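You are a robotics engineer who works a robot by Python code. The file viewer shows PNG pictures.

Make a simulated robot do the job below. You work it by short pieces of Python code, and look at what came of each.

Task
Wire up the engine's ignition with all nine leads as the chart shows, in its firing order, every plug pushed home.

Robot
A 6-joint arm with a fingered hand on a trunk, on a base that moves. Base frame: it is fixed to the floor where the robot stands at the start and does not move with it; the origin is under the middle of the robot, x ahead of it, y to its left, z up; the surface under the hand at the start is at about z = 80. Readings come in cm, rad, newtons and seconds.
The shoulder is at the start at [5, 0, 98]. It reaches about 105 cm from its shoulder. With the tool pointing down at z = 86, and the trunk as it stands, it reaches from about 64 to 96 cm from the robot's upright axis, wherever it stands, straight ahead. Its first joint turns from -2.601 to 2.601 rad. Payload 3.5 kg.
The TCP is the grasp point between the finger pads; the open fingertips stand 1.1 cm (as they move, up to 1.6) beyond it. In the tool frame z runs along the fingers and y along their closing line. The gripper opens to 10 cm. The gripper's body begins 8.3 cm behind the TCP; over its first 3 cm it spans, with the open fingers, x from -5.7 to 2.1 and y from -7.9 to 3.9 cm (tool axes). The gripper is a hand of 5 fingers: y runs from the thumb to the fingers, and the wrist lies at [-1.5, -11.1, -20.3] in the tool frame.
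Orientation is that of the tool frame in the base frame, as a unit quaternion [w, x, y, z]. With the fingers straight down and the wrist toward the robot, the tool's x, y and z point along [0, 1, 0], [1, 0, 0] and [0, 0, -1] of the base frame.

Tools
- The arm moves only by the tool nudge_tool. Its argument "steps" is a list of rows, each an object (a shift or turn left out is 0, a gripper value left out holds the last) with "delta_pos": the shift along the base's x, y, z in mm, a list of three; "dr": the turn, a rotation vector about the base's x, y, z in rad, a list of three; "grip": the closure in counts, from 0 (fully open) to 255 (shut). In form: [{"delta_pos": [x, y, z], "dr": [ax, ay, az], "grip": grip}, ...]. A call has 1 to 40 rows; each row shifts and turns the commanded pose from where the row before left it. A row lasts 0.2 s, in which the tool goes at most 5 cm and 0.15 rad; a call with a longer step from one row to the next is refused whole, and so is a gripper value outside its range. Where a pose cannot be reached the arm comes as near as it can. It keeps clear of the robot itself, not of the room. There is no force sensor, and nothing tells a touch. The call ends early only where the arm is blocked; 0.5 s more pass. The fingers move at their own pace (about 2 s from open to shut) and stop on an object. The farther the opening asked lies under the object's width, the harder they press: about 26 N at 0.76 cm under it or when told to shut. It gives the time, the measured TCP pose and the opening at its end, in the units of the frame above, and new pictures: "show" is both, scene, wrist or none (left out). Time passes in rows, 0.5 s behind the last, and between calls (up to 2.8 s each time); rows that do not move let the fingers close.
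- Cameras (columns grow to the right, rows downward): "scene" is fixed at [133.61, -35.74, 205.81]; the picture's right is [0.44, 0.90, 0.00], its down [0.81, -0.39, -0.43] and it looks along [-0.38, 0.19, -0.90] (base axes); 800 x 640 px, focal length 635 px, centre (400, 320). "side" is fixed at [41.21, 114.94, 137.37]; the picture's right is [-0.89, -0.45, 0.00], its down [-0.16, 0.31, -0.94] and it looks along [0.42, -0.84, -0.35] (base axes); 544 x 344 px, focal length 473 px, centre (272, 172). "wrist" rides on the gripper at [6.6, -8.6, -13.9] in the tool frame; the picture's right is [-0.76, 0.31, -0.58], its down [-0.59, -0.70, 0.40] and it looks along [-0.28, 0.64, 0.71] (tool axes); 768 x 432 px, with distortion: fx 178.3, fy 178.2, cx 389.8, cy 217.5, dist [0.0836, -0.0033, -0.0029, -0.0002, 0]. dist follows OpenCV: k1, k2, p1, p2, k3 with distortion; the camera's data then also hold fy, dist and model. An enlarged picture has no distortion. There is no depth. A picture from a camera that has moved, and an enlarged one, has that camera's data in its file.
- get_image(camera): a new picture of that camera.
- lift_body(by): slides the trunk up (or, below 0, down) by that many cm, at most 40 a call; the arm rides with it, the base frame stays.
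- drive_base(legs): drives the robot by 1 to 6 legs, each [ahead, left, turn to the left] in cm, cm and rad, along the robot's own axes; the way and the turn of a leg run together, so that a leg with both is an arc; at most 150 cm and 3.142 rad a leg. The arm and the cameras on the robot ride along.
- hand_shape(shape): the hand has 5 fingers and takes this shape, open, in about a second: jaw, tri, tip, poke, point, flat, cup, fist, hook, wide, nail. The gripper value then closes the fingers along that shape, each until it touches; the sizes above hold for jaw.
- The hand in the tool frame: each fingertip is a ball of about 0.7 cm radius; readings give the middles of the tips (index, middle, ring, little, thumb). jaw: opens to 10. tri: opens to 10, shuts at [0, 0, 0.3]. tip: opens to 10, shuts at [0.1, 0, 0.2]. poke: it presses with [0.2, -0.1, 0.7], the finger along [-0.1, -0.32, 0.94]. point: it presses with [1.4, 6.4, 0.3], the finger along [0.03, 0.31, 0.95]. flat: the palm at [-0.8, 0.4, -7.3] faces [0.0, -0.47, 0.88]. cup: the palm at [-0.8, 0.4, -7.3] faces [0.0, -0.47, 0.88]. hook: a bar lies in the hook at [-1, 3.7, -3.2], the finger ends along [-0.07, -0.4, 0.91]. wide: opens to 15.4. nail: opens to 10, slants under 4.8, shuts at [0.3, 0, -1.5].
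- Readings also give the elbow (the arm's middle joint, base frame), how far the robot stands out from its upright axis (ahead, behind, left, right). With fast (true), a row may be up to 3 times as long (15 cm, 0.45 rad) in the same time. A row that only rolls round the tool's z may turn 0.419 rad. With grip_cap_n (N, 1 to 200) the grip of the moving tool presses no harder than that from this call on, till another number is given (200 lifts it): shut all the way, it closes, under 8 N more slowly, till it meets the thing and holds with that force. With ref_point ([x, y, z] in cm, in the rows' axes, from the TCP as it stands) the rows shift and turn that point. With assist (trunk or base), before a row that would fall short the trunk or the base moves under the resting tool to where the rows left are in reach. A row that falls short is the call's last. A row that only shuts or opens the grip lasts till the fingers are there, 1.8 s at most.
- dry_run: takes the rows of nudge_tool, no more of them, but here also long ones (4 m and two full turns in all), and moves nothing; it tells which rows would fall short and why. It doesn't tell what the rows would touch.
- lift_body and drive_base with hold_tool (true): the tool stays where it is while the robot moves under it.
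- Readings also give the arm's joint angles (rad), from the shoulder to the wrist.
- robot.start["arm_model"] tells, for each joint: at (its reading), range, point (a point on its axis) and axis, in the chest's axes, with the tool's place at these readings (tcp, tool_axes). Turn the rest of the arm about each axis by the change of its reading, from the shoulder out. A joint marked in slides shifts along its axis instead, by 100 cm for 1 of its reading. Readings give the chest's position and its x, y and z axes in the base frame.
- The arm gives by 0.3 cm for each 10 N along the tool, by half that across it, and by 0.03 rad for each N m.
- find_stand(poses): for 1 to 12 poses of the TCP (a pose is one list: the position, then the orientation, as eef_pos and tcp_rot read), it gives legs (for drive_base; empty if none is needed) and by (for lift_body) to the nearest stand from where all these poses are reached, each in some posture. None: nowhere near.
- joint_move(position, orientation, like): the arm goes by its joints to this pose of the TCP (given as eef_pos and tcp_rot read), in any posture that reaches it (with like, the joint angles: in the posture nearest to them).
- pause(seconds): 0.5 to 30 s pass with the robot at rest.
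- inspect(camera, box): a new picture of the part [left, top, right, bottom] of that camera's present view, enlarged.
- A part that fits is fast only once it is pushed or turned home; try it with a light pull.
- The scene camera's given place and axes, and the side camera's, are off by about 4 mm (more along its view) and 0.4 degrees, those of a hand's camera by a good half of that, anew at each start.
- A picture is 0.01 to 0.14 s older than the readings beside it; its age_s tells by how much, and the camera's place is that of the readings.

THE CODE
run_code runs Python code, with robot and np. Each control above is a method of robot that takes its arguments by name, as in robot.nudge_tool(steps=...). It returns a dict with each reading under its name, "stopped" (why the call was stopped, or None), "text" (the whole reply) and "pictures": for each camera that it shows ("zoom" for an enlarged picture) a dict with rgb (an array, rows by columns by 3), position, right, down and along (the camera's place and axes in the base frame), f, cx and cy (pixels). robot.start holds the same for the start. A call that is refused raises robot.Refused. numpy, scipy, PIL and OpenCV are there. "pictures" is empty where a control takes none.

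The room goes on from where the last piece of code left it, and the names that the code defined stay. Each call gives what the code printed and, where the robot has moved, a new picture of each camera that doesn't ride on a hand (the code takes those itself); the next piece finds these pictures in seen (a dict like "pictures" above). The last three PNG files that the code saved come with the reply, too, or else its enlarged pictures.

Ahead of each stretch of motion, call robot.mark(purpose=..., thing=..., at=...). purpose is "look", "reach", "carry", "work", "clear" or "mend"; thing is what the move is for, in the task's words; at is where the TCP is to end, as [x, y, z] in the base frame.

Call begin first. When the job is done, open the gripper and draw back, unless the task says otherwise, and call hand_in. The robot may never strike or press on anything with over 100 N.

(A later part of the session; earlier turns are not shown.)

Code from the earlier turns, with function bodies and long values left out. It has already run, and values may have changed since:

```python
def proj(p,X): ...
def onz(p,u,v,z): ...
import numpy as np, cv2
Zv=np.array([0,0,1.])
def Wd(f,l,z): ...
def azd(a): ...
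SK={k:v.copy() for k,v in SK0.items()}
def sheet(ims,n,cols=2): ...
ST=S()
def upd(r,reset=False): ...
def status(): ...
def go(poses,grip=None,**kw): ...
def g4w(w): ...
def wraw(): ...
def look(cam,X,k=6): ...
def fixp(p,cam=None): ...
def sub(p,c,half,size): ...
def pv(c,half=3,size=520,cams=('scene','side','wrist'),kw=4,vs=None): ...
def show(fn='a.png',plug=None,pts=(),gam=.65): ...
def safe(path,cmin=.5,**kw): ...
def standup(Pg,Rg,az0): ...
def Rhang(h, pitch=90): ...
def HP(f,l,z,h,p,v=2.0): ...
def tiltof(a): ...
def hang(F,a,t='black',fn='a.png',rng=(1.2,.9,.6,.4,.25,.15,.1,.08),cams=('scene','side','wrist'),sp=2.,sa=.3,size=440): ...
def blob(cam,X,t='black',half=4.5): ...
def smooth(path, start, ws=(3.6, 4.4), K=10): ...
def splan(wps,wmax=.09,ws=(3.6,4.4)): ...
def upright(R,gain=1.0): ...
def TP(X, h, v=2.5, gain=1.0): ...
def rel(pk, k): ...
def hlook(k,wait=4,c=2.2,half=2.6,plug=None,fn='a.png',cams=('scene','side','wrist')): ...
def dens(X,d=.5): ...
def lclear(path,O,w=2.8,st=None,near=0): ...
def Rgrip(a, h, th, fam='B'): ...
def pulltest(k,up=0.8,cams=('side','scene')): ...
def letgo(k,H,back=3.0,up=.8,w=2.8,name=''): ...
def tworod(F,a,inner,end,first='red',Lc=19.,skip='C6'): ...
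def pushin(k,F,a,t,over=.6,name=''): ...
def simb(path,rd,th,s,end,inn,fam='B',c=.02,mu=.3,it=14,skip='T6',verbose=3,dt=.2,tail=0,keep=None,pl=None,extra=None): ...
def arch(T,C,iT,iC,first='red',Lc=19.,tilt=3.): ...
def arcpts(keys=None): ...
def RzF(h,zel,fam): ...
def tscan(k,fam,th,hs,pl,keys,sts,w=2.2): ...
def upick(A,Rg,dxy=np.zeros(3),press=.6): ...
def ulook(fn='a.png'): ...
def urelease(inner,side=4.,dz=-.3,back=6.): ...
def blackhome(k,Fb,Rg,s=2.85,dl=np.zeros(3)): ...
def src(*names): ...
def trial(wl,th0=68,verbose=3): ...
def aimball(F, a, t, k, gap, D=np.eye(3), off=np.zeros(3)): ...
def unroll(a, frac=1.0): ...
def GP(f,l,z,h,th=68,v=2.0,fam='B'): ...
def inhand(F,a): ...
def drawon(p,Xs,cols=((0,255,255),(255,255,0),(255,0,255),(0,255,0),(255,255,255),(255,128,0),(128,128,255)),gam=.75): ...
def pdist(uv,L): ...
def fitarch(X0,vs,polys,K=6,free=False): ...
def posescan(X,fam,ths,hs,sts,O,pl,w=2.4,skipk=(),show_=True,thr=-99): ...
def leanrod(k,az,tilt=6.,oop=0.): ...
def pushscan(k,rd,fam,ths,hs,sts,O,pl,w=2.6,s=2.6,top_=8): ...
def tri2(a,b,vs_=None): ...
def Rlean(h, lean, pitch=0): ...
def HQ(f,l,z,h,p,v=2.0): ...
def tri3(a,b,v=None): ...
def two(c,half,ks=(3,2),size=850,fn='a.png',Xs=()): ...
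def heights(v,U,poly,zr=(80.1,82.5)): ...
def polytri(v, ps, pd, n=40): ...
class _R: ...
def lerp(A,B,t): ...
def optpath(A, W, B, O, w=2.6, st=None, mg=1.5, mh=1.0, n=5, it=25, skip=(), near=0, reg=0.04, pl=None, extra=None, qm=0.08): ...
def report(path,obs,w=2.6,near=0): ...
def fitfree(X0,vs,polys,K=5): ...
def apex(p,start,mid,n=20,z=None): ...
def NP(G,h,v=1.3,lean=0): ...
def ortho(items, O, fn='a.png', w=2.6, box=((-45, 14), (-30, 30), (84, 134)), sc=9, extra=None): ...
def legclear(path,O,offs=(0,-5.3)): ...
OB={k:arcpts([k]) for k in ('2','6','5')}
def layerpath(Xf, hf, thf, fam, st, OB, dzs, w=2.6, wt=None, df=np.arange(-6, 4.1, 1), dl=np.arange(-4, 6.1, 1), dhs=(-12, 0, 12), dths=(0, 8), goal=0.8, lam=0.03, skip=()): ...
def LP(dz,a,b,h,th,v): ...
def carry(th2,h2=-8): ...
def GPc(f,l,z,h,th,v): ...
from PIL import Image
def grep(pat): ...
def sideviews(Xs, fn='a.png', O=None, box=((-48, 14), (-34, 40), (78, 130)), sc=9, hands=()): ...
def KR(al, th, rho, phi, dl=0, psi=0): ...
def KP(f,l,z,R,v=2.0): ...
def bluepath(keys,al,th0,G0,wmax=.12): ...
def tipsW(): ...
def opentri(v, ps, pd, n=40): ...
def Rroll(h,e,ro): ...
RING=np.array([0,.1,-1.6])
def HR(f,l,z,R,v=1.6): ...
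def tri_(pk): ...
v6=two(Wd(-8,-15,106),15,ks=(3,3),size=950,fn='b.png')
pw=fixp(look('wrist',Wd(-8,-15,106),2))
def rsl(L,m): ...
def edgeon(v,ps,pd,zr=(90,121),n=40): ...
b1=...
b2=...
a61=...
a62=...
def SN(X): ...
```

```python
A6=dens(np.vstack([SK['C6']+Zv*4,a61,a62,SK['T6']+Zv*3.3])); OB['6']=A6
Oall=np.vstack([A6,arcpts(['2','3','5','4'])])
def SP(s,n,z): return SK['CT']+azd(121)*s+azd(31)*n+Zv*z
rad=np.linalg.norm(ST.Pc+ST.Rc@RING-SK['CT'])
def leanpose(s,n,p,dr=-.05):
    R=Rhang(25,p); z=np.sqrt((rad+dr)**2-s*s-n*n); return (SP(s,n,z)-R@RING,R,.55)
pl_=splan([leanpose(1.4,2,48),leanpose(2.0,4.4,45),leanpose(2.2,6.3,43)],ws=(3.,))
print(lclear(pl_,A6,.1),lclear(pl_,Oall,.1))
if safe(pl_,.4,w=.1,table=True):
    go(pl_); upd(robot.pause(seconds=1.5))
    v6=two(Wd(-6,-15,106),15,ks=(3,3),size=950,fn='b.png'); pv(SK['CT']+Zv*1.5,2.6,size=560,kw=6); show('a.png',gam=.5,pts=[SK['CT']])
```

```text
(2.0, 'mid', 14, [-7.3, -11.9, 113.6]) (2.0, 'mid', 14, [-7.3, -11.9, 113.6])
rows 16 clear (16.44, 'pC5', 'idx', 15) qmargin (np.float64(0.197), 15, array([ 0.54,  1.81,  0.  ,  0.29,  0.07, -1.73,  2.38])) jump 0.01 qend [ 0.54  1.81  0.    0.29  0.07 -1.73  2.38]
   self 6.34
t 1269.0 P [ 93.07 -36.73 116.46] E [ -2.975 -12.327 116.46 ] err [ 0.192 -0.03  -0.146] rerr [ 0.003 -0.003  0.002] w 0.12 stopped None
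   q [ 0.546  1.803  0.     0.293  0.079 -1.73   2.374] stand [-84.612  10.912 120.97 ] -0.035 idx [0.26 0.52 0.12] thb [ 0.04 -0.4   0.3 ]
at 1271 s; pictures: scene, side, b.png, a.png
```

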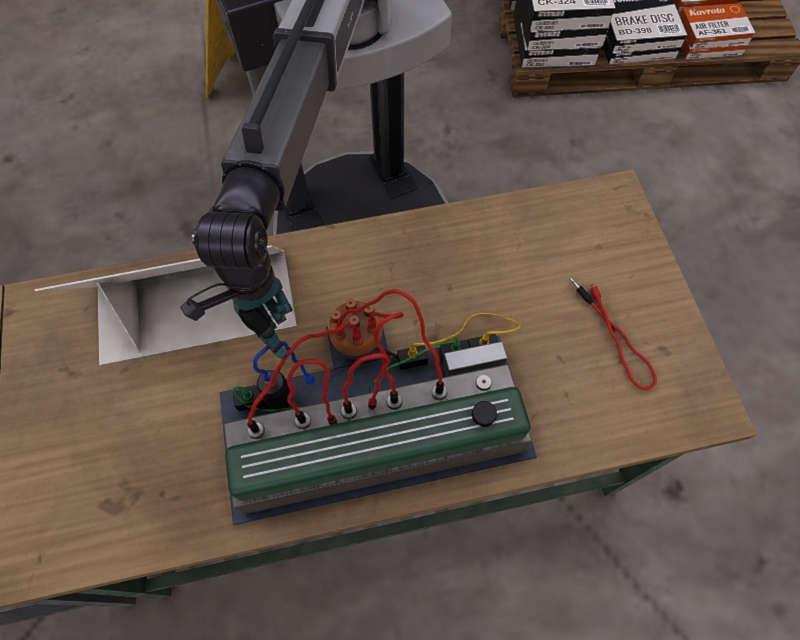

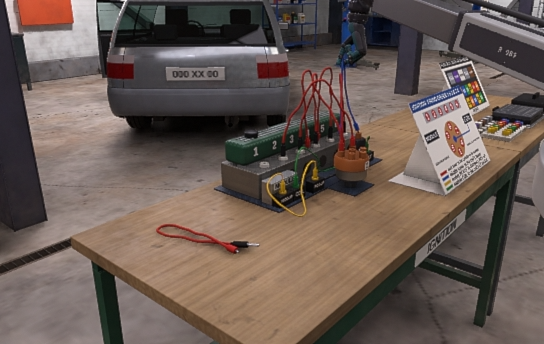

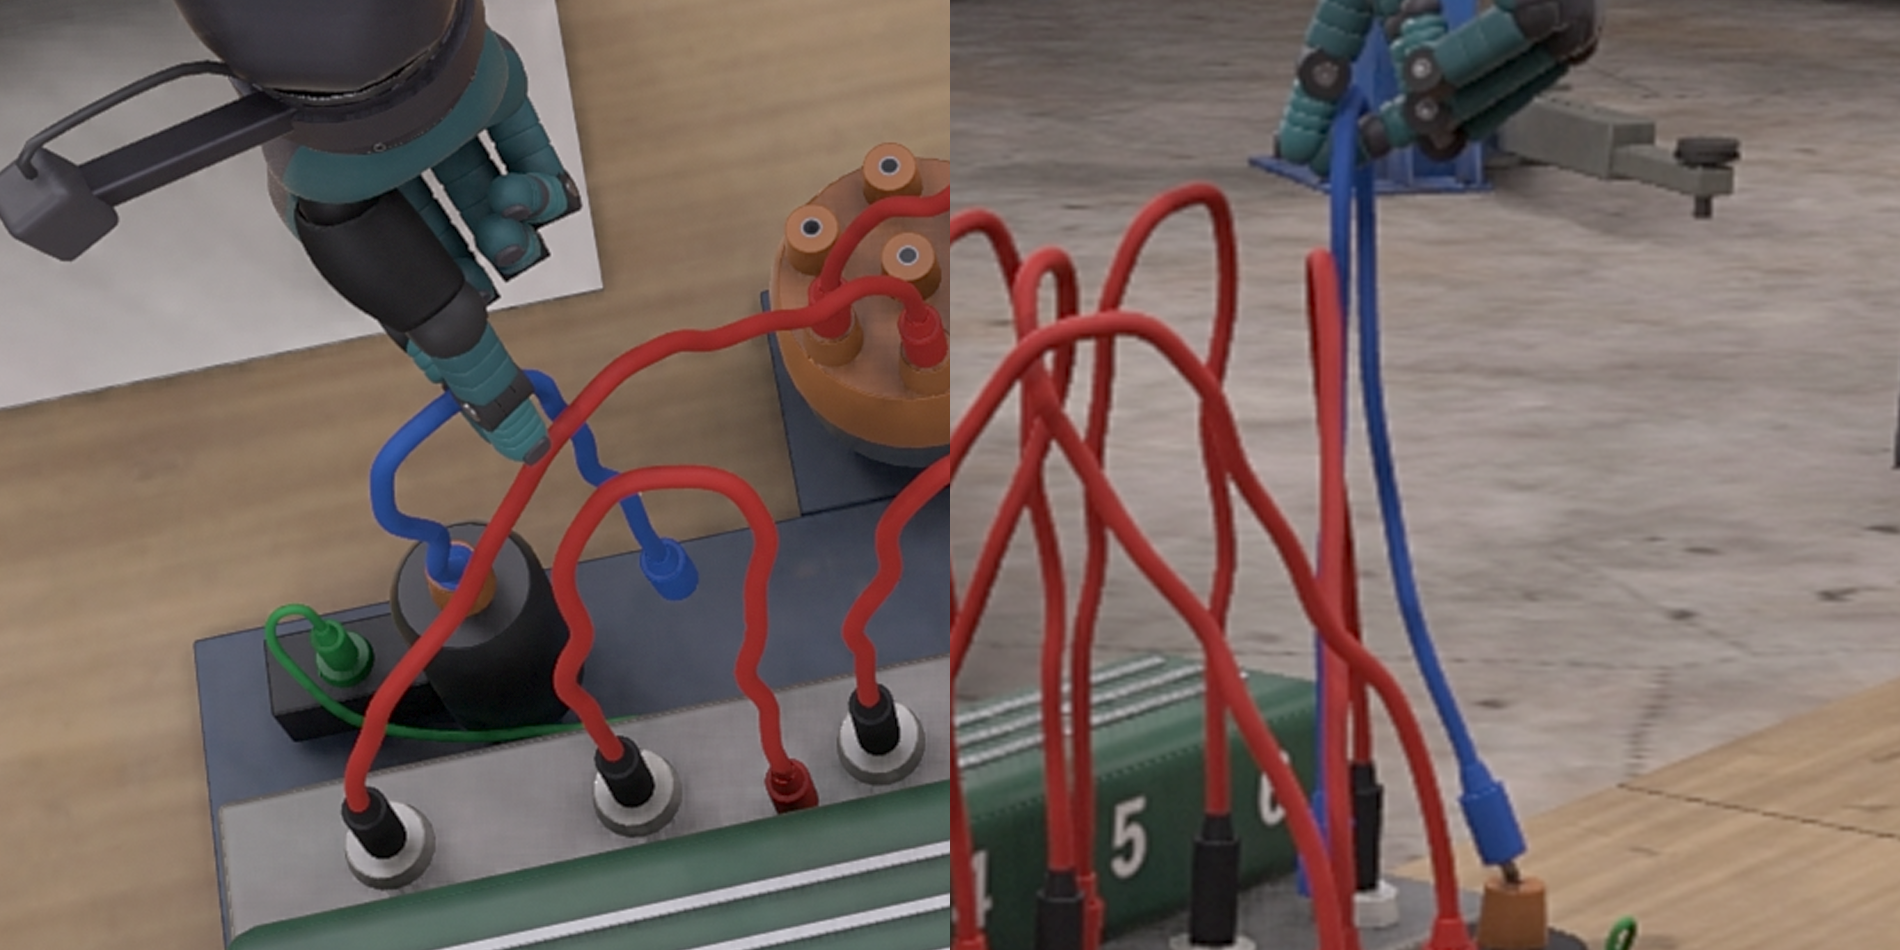

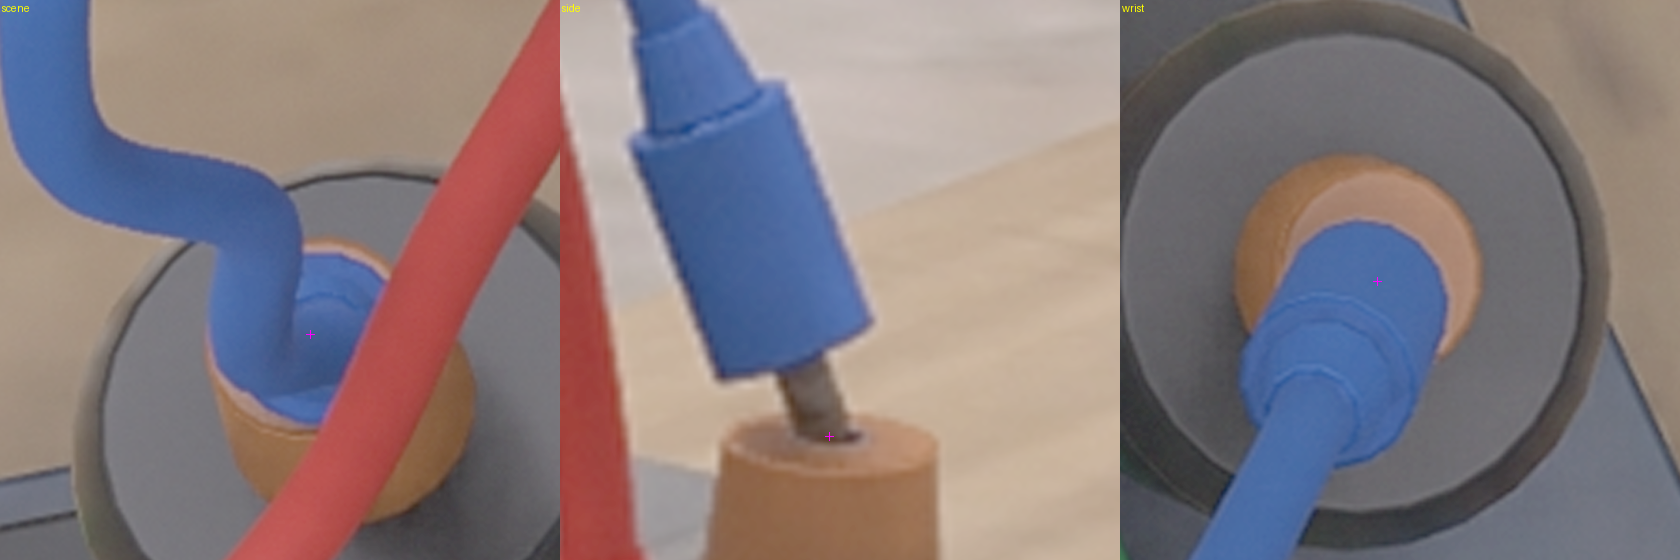

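```python
pv(ST.P+Zv*.3,4.2,size=620,kw=4); show('a.png',gam=.6)
wraw(); pw=fixp(look('wrist',Wd(-5,-14,106),2)); Image.fromarray(pw['rgb']).resize((1536,864)).save('c.png')
v6=two(Wd(-6,-15,106),15,ks=(3,3),size=950,fn='b.png')
```

```text
at 1271 s; pictures: a.png, c.png, b.png
```

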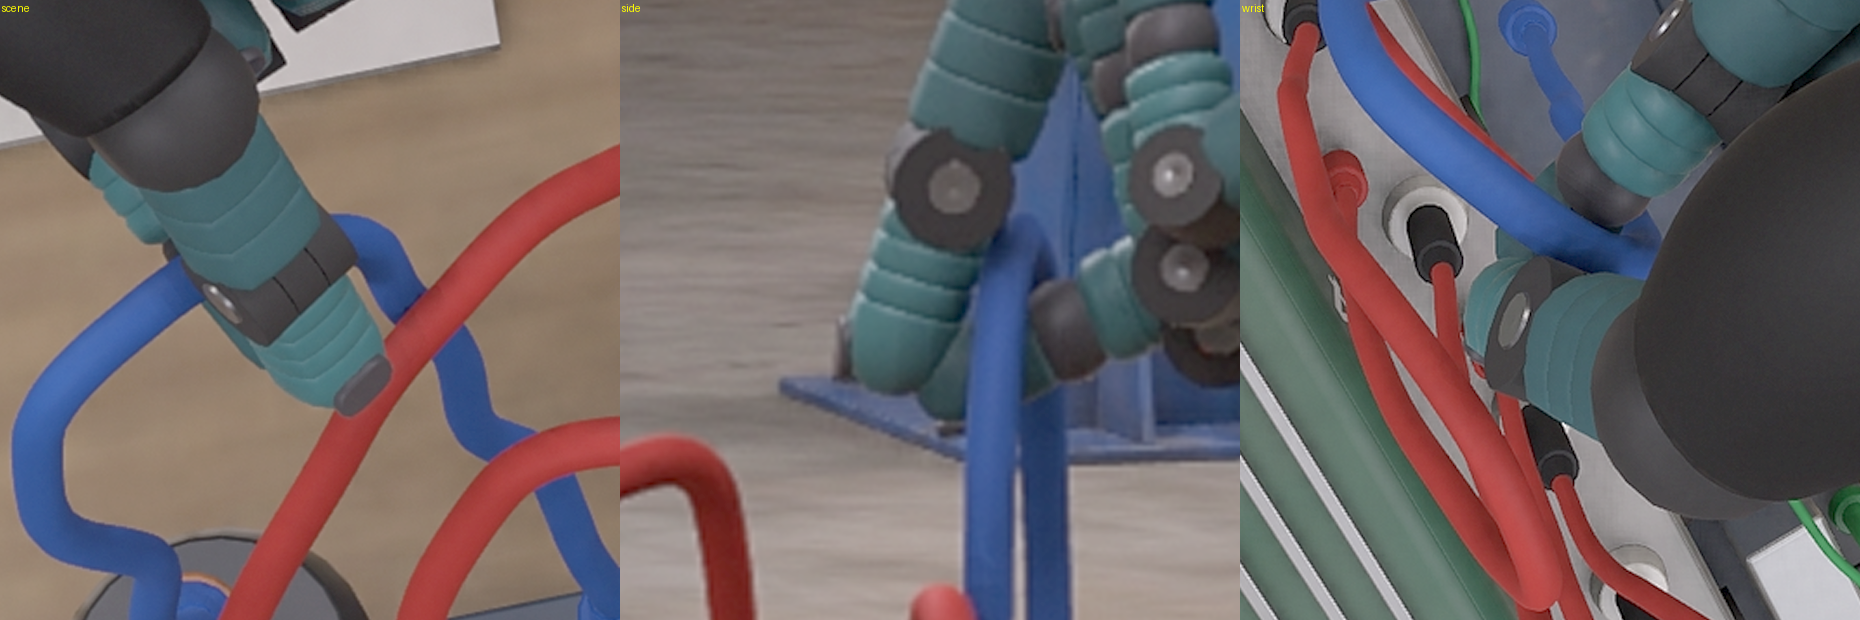

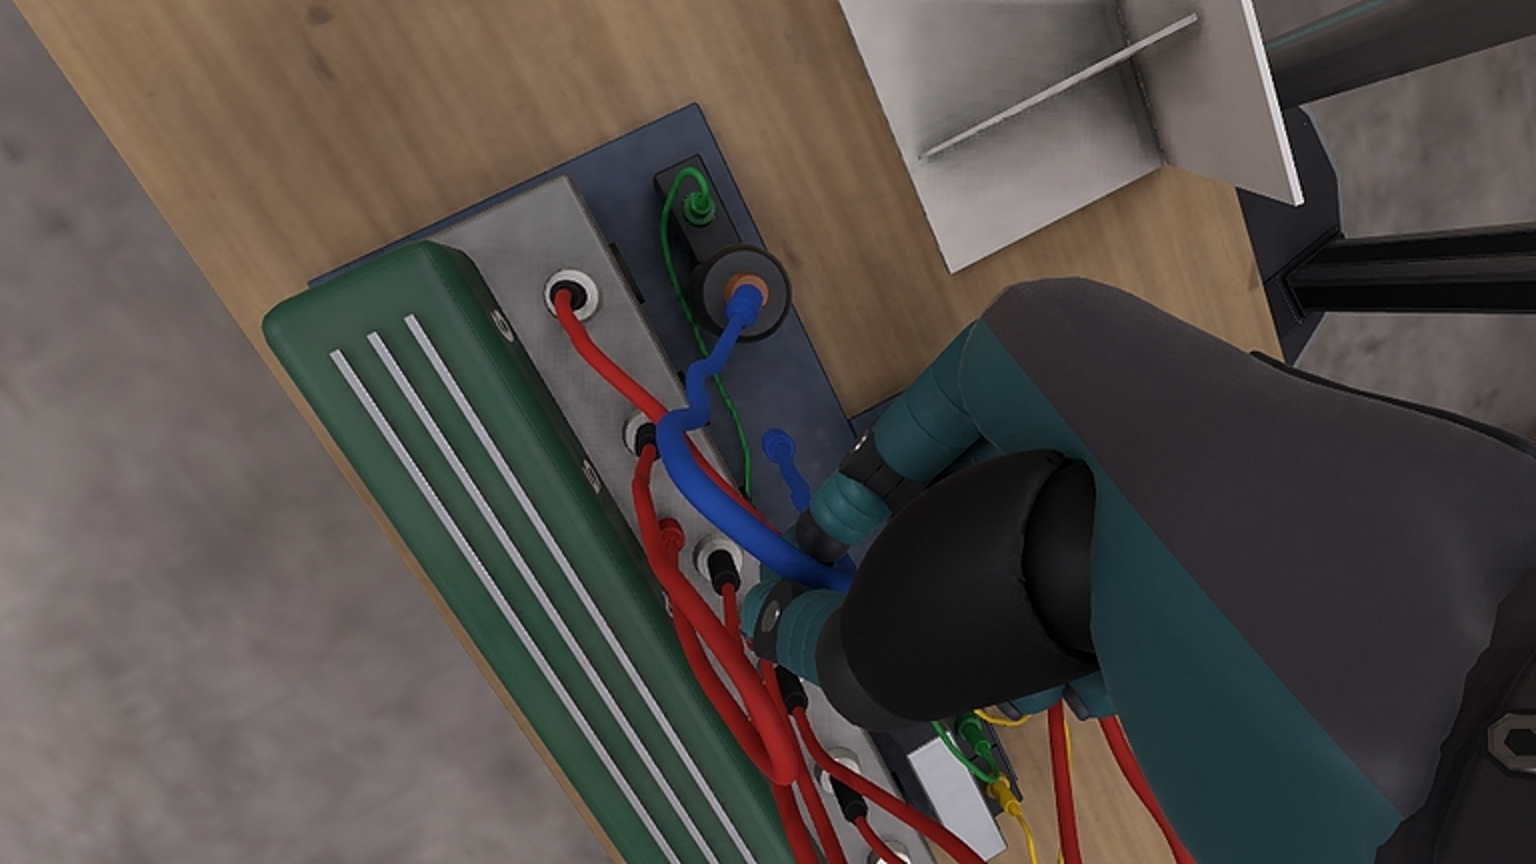

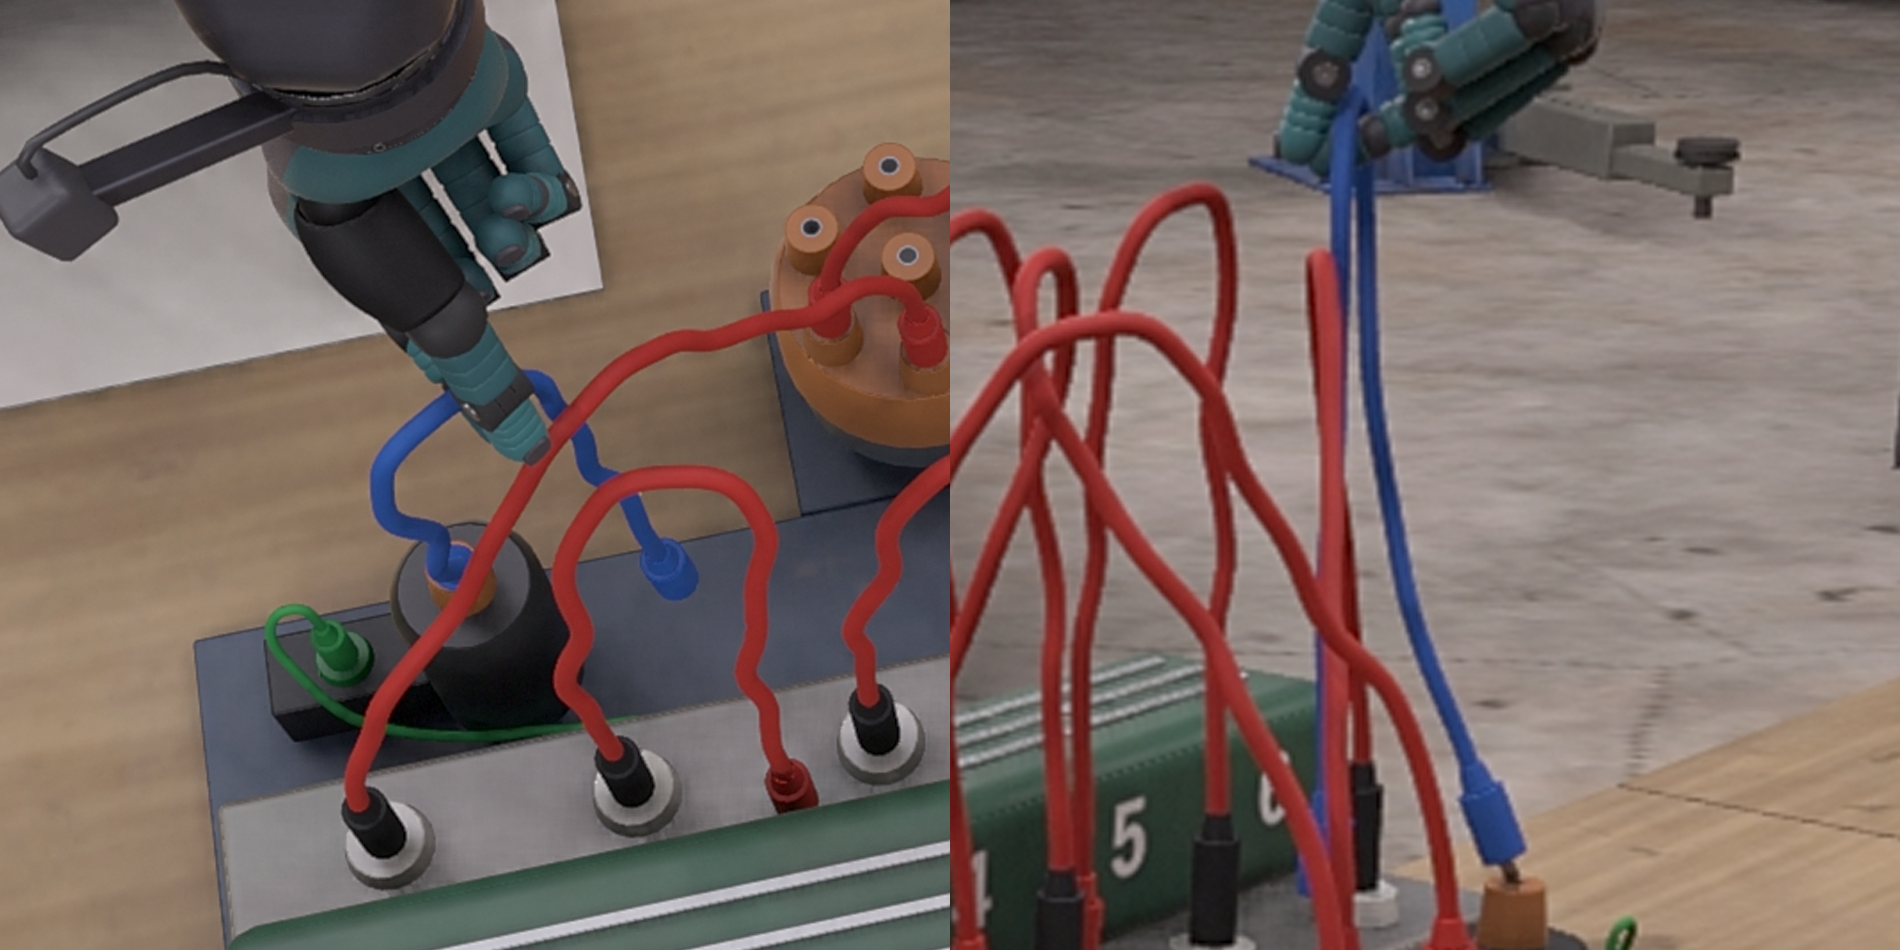

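```python
pl_=splan([leanpose(1.7,8.4,43,dr=-.35)],ws=(3.,))
if safe(pl_,.4,w=.1,table=True):
    go(pl_); upd(robot.pause(seconds=1.5))
    v6=two(Wd(-5,-14,106),15,ks=(3,3),size=950,fn='b.png'); pv(ST.P+Zv*.3,4.2,size=620,kw=4); show('a.png',gam=.6)
```

```text
rows 8 clear (15.33, 'pC5', 'idx', 7) qmargin (np.float64(0.123), 7, array([ 0.53,  1.79,  0.  ,  0.31,  0.07, -1.71,  2.39])) jump 0.0 qend [ 0.53  1.79  0.    0.31  0.07 -1.71  2.39]
   self 6.34
t 1272.7 P [ 95.19 -36.73 115.64] E [ -0.914 -11.831 115.64 ] err [ 0.159 -0.183 -0.068] rerr [ 0.003 -0.003  0.001] w 0.12 stopped None
   q [ 0.529  1.787  0.     0.309  0.077 -1.712  2.389] stand [-84.612  10.912 120.97 ] -0.035 idx [0.26 0.52 0.12] thb [ 0.04 -0.4   0.3 ]
at 1276 s; pictures: scene, side, b.png, a.png
```

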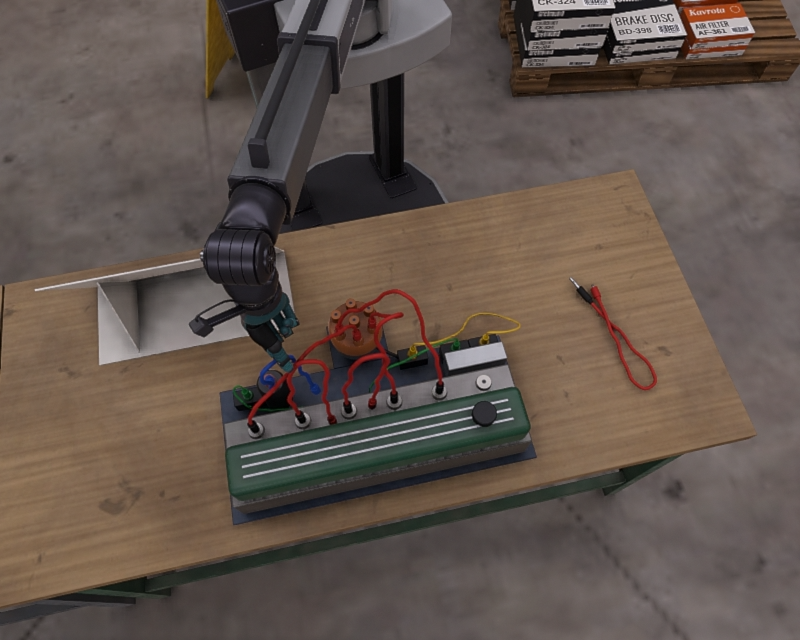

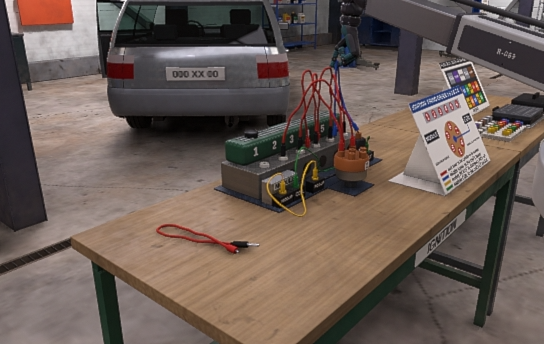

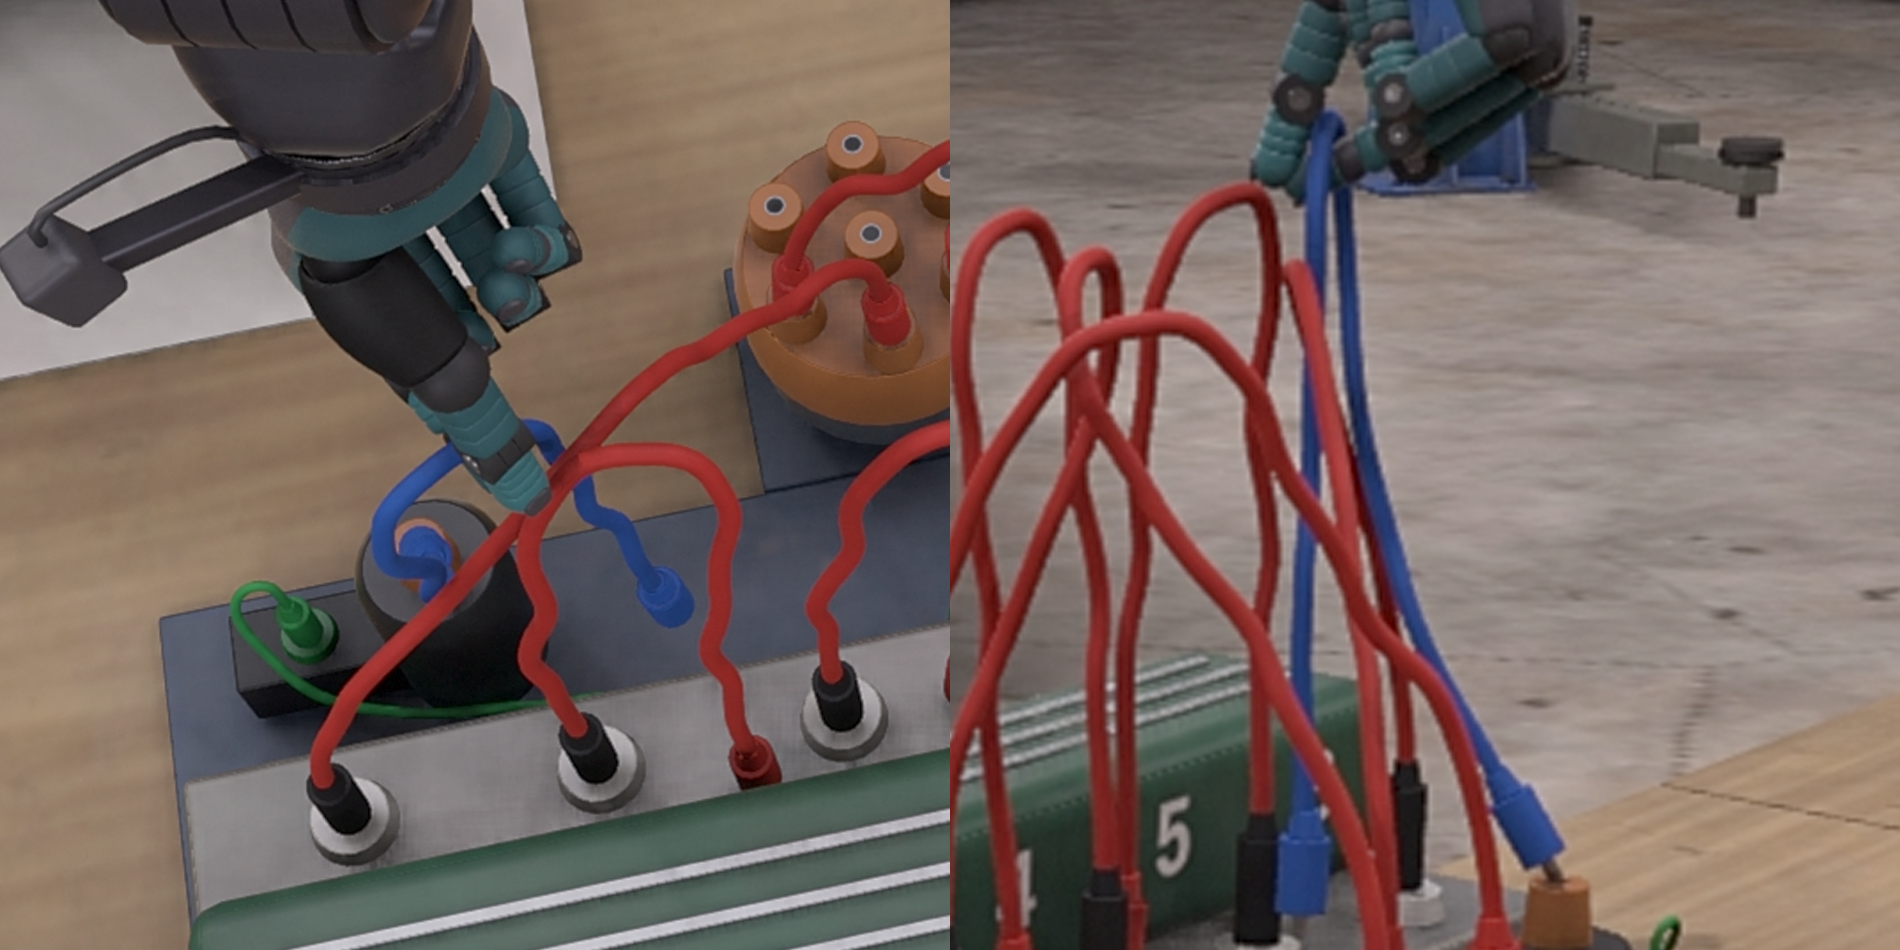

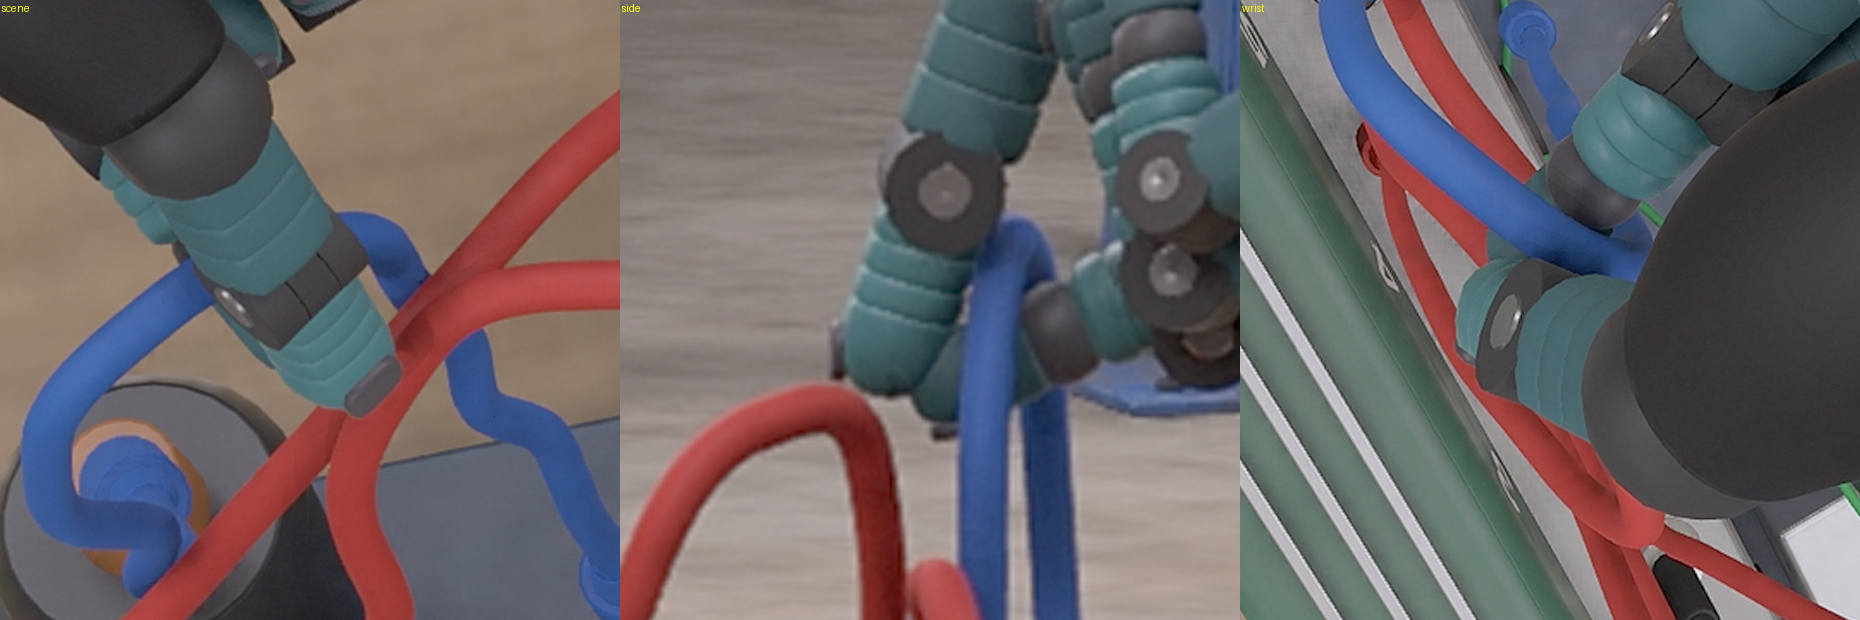

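```python
before=sub(fixp(look('side',Wd(-4,-14,105),3)),Wd(-4,-14,105),14,900)
go([(ST.Pc,ST.Rc)]*3,grip=g4w(.55)); upd(robot.pause(seconds=1.5))
after=sub(fixp(look('side',Wd(-4,-14,105),3)),Wd(-4,-14,105),14,900)
sheet([drawon(before,[]),drawon(after,[])],'b.png',2); pv(ST.P+Zv*.3,4.2,size=620,kw=4); show('a.png',gam=.6); status()
```

```text
t 1277.0 P [ 95.1  -36.73 115.74] E [ -1.002 -11.852 115.74 ] err [ 0.069 -0.183  0.032] rerr [-0.004  0.001 -0.001] w 0.53 stopped None
   q [ 0.529  1.787  0.     0.309  0.07  -1.71   2.389] stand [-84.612  10.912 120.97 ] -0.035 idx [0.05 1.05 0.17] thb [ 0.   -1.15  0.32]
t 1278.7 P [ 95.11 -36.73 115.74] E [ -0.992 -11.849 115.74 ] err [ 0.079 -0.183  0.032] rerr [-0.004  0.001 -0.001] w 0.53 stopped None
   q [ 0.529  1.787  0.     0.309  0.07  -1.71   2.389] stand [-84.612  10.912 120.97 ] -0.035 idx [0.05 1.05 0.17] thb [ 0.   -1.15  0.32]
at 1281 s; pictures: scene, side, b.png, a.png
```

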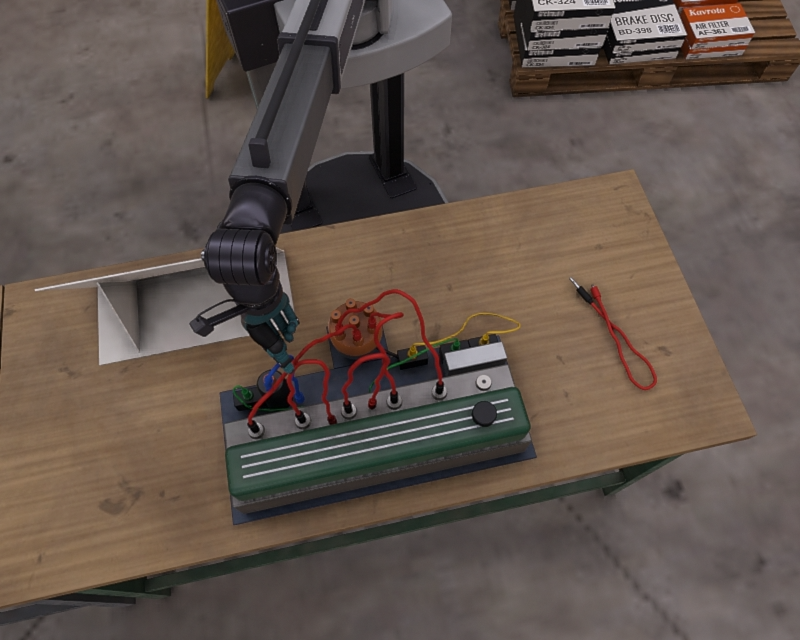

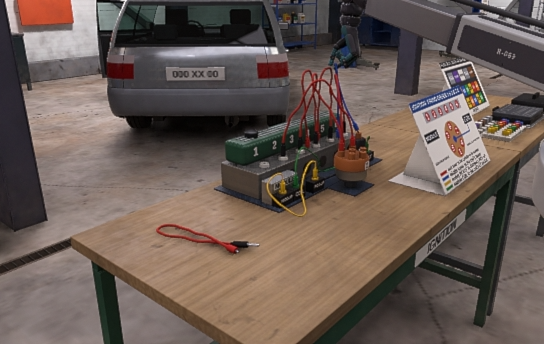

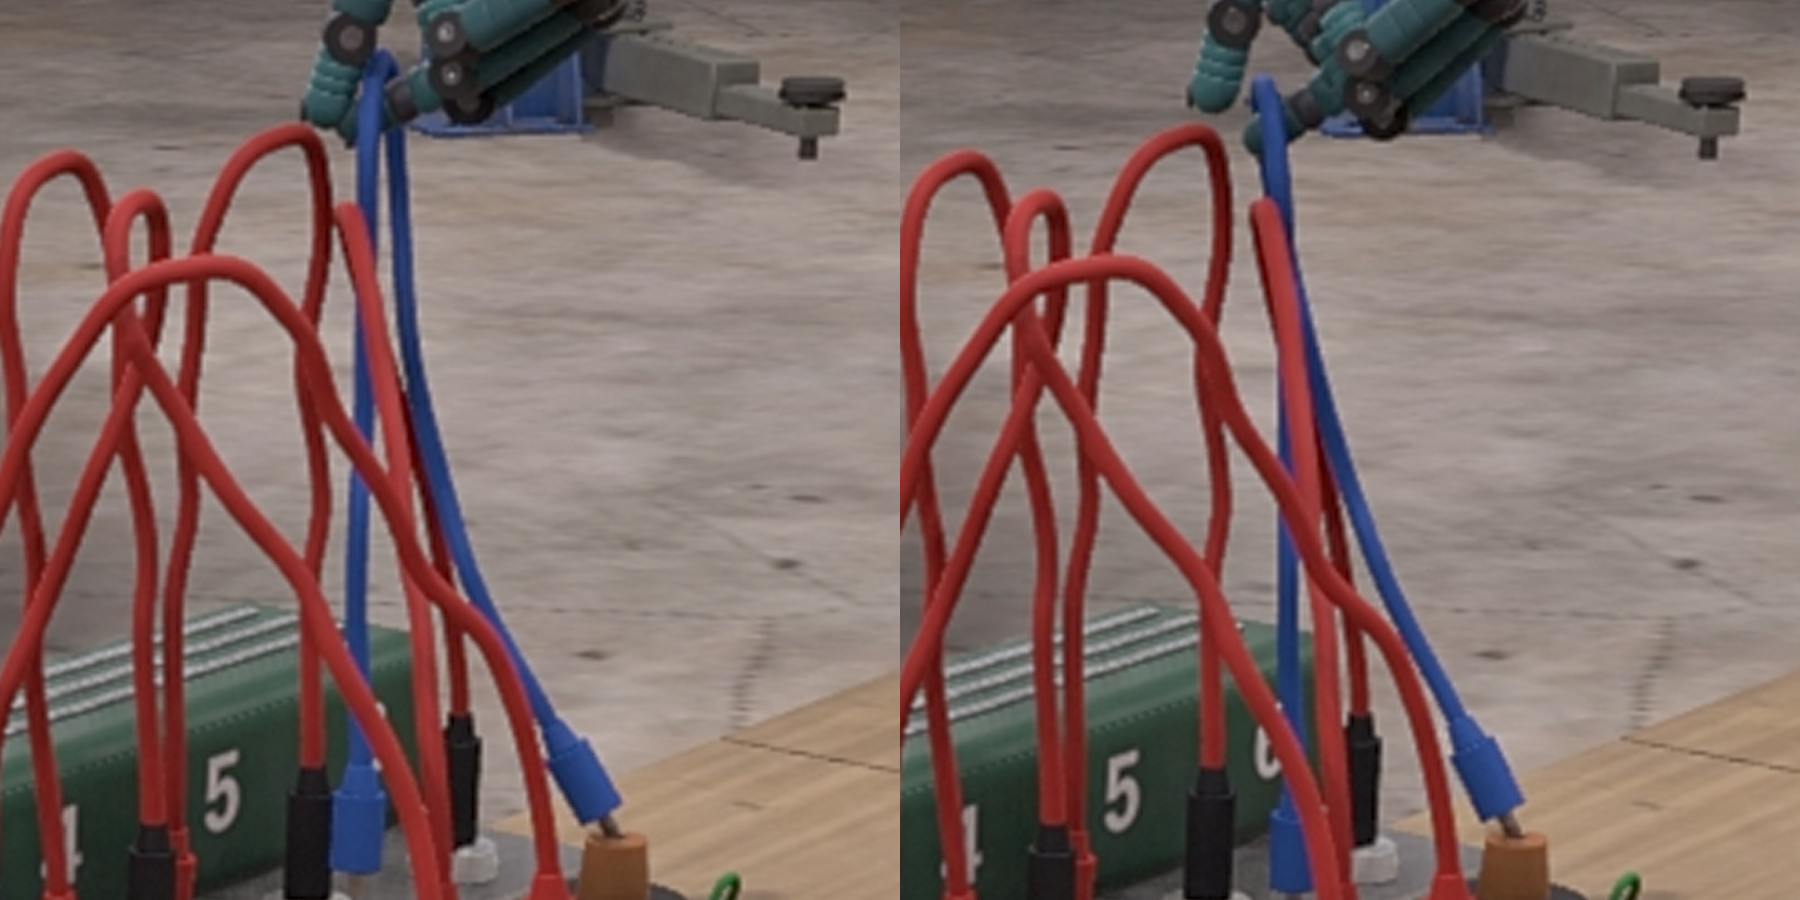

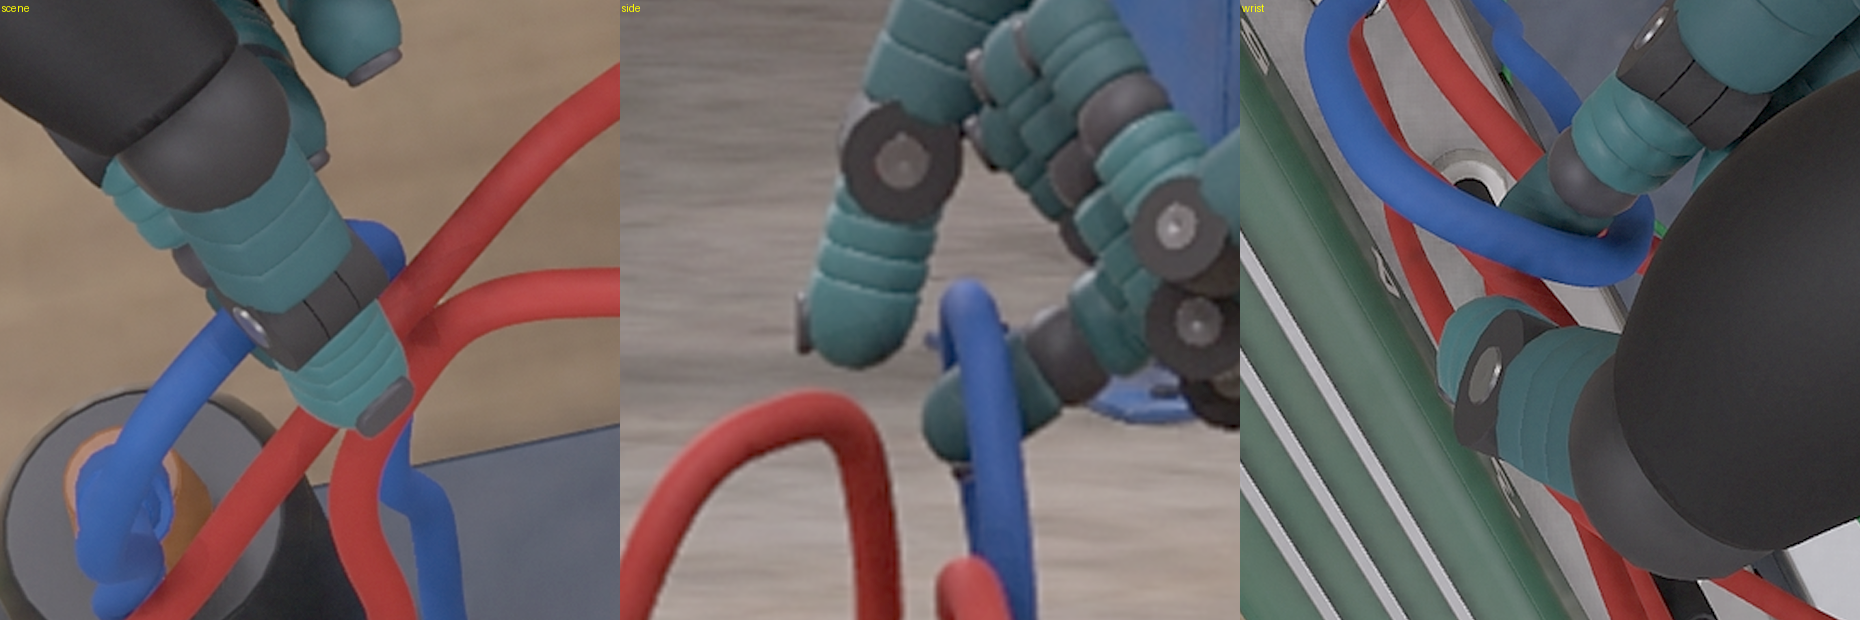

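```python
v6=two(Wd(-4,-14,105),15,ks=(3,3),size=950,fn='b.png')
wraw(); pw=fixp(look('wrist',Wd(-4,-14,106),3)); vw=sub(pw,Wd(-3,-13,108),14,950); sheet([drawon(v6[0],[]),drawon(vw,[])],'c.png',2)
```

```text
at 1281 s; pictures: b.png, c.png
```

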